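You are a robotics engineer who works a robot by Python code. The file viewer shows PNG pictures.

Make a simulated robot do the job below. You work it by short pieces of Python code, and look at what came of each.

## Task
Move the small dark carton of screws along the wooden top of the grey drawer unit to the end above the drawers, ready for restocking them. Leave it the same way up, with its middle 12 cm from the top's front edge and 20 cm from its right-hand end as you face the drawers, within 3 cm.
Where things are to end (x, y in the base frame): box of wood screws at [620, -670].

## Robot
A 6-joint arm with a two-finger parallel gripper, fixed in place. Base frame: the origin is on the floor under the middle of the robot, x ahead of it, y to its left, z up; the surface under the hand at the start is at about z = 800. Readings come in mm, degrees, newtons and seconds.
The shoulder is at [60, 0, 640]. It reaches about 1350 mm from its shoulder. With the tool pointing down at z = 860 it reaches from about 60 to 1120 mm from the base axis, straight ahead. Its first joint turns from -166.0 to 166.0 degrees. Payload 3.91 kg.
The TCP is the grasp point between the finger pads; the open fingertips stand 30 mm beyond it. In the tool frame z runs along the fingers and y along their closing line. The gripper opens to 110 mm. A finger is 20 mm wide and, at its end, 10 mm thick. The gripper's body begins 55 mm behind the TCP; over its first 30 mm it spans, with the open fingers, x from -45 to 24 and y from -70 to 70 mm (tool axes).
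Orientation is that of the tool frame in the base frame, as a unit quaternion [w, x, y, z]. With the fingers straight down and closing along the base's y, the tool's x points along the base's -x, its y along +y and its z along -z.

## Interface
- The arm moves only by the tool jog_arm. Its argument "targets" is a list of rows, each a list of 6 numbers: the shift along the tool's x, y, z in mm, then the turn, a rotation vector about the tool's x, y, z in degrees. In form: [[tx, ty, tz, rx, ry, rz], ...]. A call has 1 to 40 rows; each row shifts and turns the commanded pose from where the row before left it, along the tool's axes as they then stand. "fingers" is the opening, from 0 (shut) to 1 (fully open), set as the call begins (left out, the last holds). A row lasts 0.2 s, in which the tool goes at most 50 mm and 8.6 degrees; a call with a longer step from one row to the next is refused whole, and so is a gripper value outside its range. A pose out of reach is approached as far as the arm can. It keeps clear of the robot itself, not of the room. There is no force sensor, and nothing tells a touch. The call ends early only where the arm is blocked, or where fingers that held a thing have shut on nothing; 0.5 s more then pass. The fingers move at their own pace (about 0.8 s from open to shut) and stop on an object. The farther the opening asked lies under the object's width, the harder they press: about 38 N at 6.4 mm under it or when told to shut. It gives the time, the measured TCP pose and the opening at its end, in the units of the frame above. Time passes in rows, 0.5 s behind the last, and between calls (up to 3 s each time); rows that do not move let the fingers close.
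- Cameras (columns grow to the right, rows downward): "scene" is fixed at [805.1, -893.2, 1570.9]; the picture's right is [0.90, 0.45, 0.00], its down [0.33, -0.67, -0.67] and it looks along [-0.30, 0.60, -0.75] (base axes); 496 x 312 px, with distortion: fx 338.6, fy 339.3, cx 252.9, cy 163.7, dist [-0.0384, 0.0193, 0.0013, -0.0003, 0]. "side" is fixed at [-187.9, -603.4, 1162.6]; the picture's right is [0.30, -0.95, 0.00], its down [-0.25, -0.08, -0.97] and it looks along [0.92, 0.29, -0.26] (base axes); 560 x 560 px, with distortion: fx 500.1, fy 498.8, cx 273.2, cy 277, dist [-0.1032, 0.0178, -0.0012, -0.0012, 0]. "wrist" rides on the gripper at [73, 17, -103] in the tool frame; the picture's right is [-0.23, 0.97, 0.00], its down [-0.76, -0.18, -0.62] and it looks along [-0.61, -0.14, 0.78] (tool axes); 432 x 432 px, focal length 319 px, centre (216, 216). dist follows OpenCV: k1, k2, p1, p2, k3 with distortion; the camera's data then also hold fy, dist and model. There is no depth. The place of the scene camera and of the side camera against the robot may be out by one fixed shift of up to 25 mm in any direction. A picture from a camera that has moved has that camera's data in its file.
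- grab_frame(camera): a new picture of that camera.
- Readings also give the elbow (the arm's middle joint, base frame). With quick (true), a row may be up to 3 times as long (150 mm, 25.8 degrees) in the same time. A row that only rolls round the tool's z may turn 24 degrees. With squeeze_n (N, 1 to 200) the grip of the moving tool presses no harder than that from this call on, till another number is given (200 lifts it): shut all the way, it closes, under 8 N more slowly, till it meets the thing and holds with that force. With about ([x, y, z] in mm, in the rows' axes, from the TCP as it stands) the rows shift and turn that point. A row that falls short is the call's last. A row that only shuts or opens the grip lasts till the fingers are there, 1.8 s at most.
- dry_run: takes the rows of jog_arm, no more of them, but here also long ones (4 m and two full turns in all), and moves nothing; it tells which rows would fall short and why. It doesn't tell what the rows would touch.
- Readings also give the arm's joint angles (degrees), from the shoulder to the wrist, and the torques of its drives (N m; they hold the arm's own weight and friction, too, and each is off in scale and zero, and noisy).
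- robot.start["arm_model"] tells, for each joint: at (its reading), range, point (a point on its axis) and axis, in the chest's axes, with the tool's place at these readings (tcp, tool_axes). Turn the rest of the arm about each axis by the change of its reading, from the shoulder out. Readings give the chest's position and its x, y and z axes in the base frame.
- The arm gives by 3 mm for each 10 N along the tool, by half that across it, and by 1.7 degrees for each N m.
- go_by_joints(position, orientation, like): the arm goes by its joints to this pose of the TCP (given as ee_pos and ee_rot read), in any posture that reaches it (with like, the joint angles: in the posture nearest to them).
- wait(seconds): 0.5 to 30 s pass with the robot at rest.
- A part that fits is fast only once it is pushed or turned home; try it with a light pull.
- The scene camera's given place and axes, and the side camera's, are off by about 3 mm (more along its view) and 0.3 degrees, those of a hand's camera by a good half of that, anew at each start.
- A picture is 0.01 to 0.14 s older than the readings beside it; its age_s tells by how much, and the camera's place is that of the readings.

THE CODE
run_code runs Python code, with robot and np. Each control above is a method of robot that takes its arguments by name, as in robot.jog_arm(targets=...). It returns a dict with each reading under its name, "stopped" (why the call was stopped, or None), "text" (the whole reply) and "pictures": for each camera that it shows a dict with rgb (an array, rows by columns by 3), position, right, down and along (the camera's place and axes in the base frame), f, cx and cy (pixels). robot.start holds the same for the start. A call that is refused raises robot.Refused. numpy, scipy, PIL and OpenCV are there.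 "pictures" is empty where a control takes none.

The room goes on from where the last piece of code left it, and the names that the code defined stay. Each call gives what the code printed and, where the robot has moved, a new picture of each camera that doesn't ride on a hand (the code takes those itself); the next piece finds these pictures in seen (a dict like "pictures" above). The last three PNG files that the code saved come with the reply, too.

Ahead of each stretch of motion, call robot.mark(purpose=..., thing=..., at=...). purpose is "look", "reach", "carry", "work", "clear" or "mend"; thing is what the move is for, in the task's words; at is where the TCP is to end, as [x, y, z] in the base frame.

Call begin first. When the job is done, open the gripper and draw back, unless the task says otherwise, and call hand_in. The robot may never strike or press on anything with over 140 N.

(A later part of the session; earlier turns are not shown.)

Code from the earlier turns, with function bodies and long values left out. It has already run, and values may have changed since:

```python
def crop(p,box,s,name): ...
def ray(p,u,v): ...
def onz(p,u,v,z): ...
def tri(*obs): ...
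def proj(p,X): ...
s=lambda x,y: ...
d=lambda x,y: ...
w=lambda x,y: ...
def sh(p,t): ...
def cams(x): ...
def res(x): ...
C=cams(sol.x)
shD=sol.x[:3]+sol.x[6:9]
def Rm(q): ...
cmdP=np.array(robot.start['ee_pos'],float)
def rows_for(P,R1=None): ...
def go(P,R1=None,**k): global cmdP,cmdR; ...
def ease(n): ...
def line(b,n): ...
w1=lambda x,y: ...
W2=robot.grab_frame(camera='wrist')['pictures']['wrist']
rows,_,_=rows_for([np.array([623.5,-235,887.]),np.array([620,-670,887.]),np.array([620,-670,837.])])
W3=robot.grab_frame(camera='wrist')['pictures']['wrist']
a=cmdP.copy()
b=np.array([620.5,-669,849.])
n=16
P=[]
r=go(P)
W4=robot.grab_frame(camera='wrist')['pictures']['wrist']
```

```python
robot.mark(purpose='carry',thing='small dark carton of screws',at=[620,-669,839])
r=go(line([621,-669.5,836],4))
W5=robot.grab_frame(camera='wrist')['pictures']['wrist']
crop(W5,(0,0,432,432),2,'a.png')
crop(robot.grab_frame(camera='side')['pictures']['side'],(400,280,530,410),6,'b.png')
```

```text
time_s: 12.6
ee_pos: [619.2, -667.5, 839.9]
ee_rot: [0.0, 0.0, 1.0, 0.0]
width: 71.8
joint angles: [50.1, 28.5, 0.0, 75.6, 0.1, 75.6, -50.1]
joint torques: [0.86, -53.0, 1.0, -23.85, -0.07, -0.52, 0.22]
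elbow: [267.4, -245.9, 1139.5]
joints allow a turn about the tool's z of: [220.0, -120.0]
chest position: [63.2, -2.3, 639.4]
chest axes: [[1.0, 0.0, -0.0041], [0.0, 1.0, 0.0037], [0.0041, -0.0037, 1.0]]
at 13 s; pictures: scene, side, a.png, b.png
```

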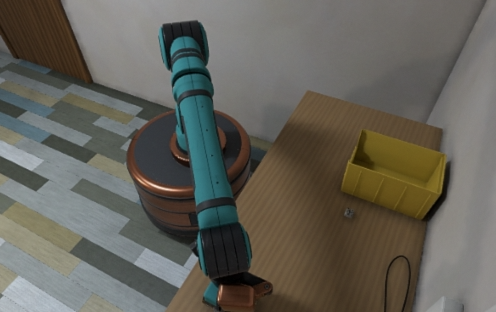

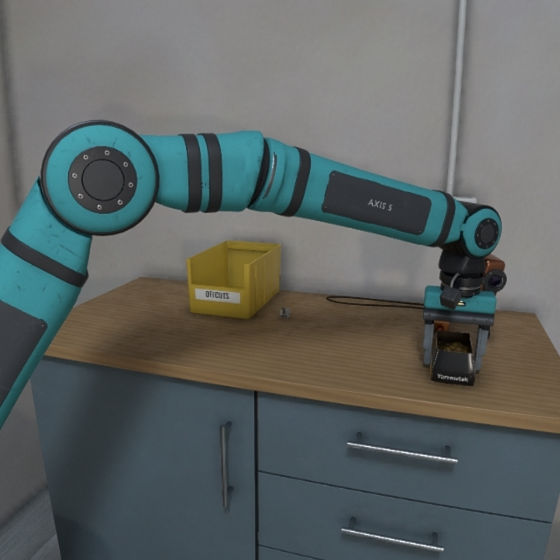

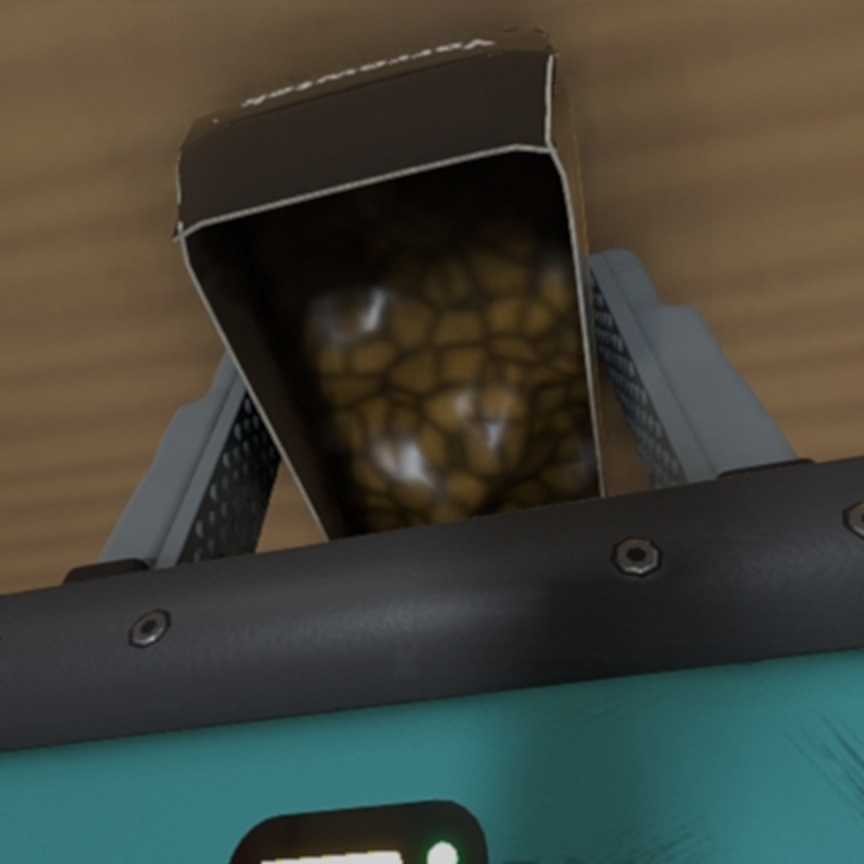

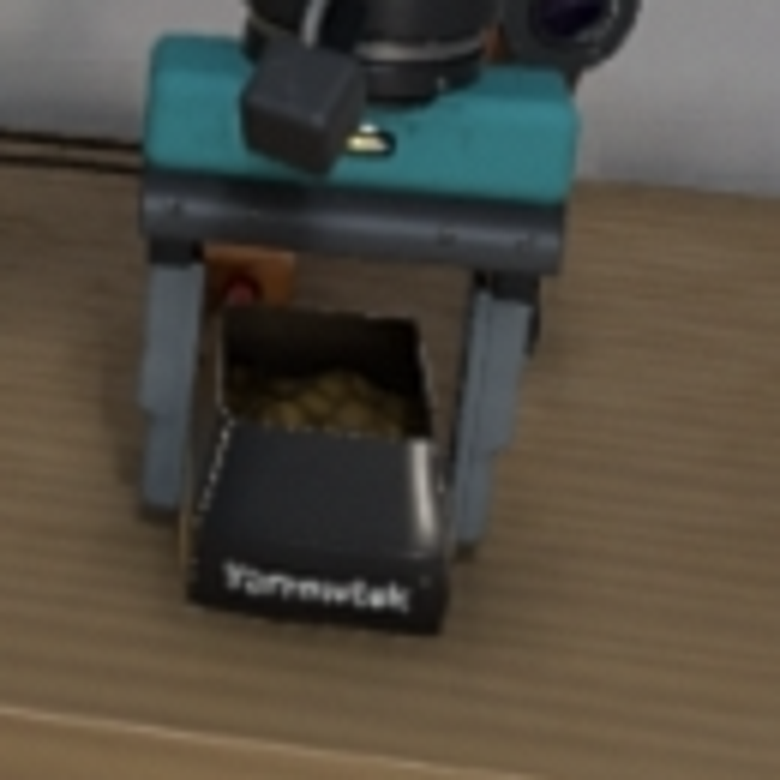

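```python
robot.mark(purpose='clear',thing='small dark carton of screws',at=[621,-669.5,970])
r=robot.jog_arm(targets=[[0]*6],fingers=1);print(r['width'],r['ee_pos'])
if r['width']>100:
    r=go(line([621,-669.5,970],7))
W6=robot.grab_frame(camera='wrist')['pictures']['wrist']
crop(W6,(0,0,432,432),2,'a.png')
D6=robot.grab_frame(camera='side')['pictures']['side']
crop(D6,(400,280,560,440),6,'b.png')
```

```text
110.0 [619.2, -669.1, 837.6]
time_s: 15.2
ee_pos: [618.2, -667.9, 971.6]
ee_rot: [0.0, 0.0, 1.0, 0.001]
width: 110.0
joint angles: [50.2, 27.9, 0.0, 62.9, 0.1, 89.1, -50.2]
joint torques: [-1.66, -49.01, 0.86, -22.13, -0.01, -0.14, 0.18]
elbow: [264.0, -245.5, 1141.5]
joints allow a turn about the tool's z of: [220.0, -120.0]
chest position: [63.0, -2.1, 639.4]
chest axes: [[1.0, 0.0, -0.0037], [0.0, 1.0, 0.0033], [0.0037, -0.0033, 1.0]]
at 15 s; pictures: scene, side, a.png, b.png
```

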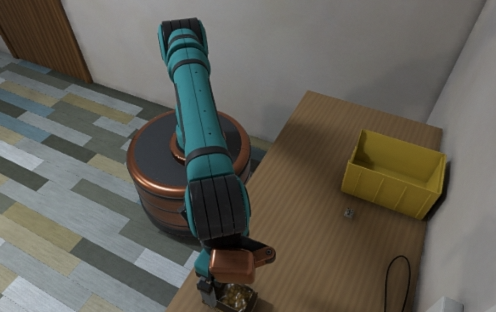

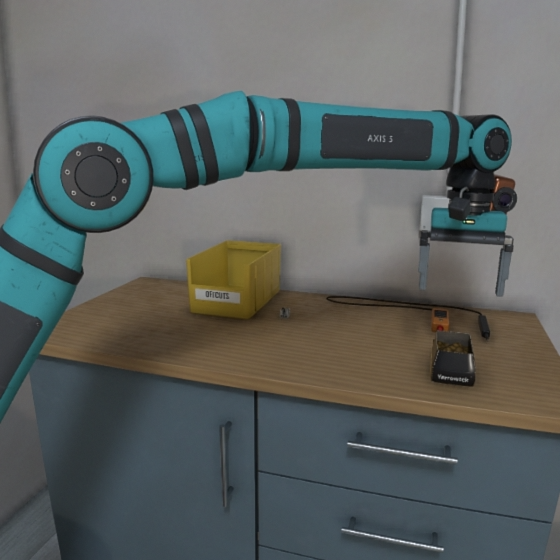

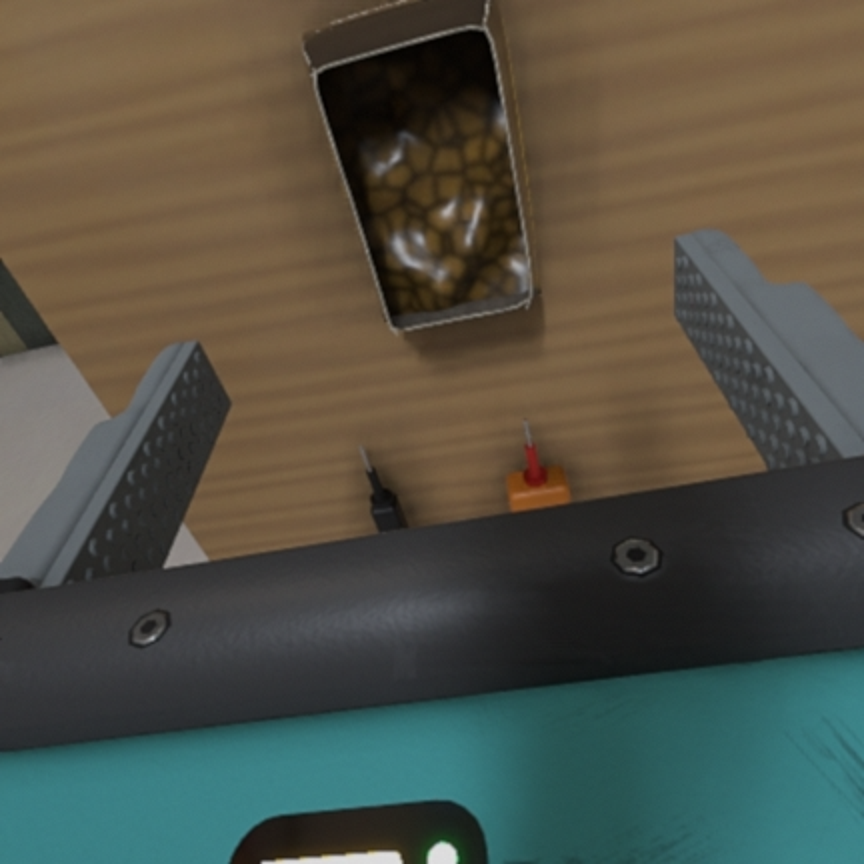

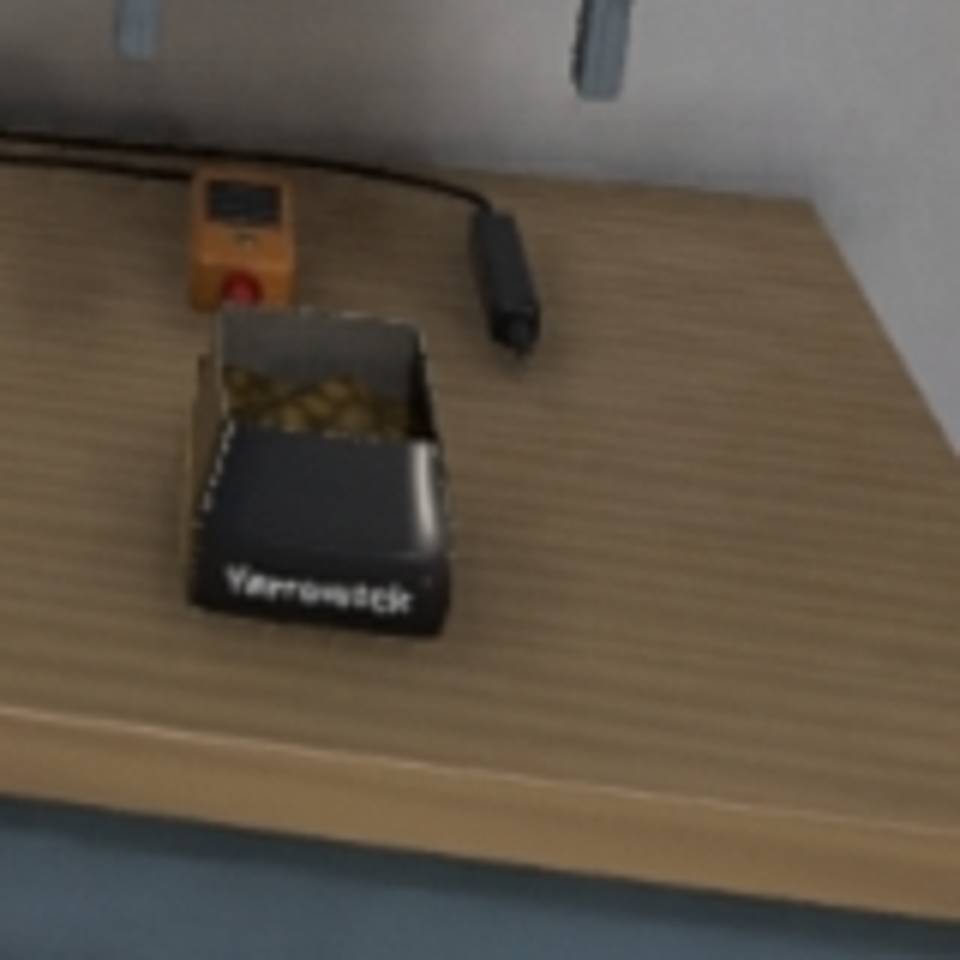

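```python
w6=lambda x,y:(W6,x/2-.5,y/2-.5)
Q=np.array([onz(*w6(*p),851) for p in [(314,70),(487,26),(529,303),(395,331)]]);m=Q.mean(0);print(Q.round(1),m)
print('right end',onz(*w6(3,262),801),onz(*w6(105,412),801))
d6=lambda x,y:(sh(D6,shD),400+x/6-.5,280+y/6-.5)
print('front',onz(*d6(320,748),801),'carton foot',onz(*d6(195,607),801),onz(*d6(440,635),801))
```

```text
[[ 571.8 -695.4  851. ]
 [ 572.5 -641.3  851. ]
 [ 665.8 -641.4  851. ]
 [ 665.8 -695.1  851. ]] [ 618.98125381 -668.29553026  851.        ]
right end [ 618.01728758 -867.99973199  801.        ] [ 704.62661245 -868.524056    801.        ]
front [ 495.82428072 -664.40778727  801.        ] carton foot [ 566.2333323  -633.76442012  801.        ] [ 566.75281986 -697.29246305  801.        ]
at 15 s; pictures: none, as the robot has not moved
```

Request:
hand_in()

```text
Handed in.
```

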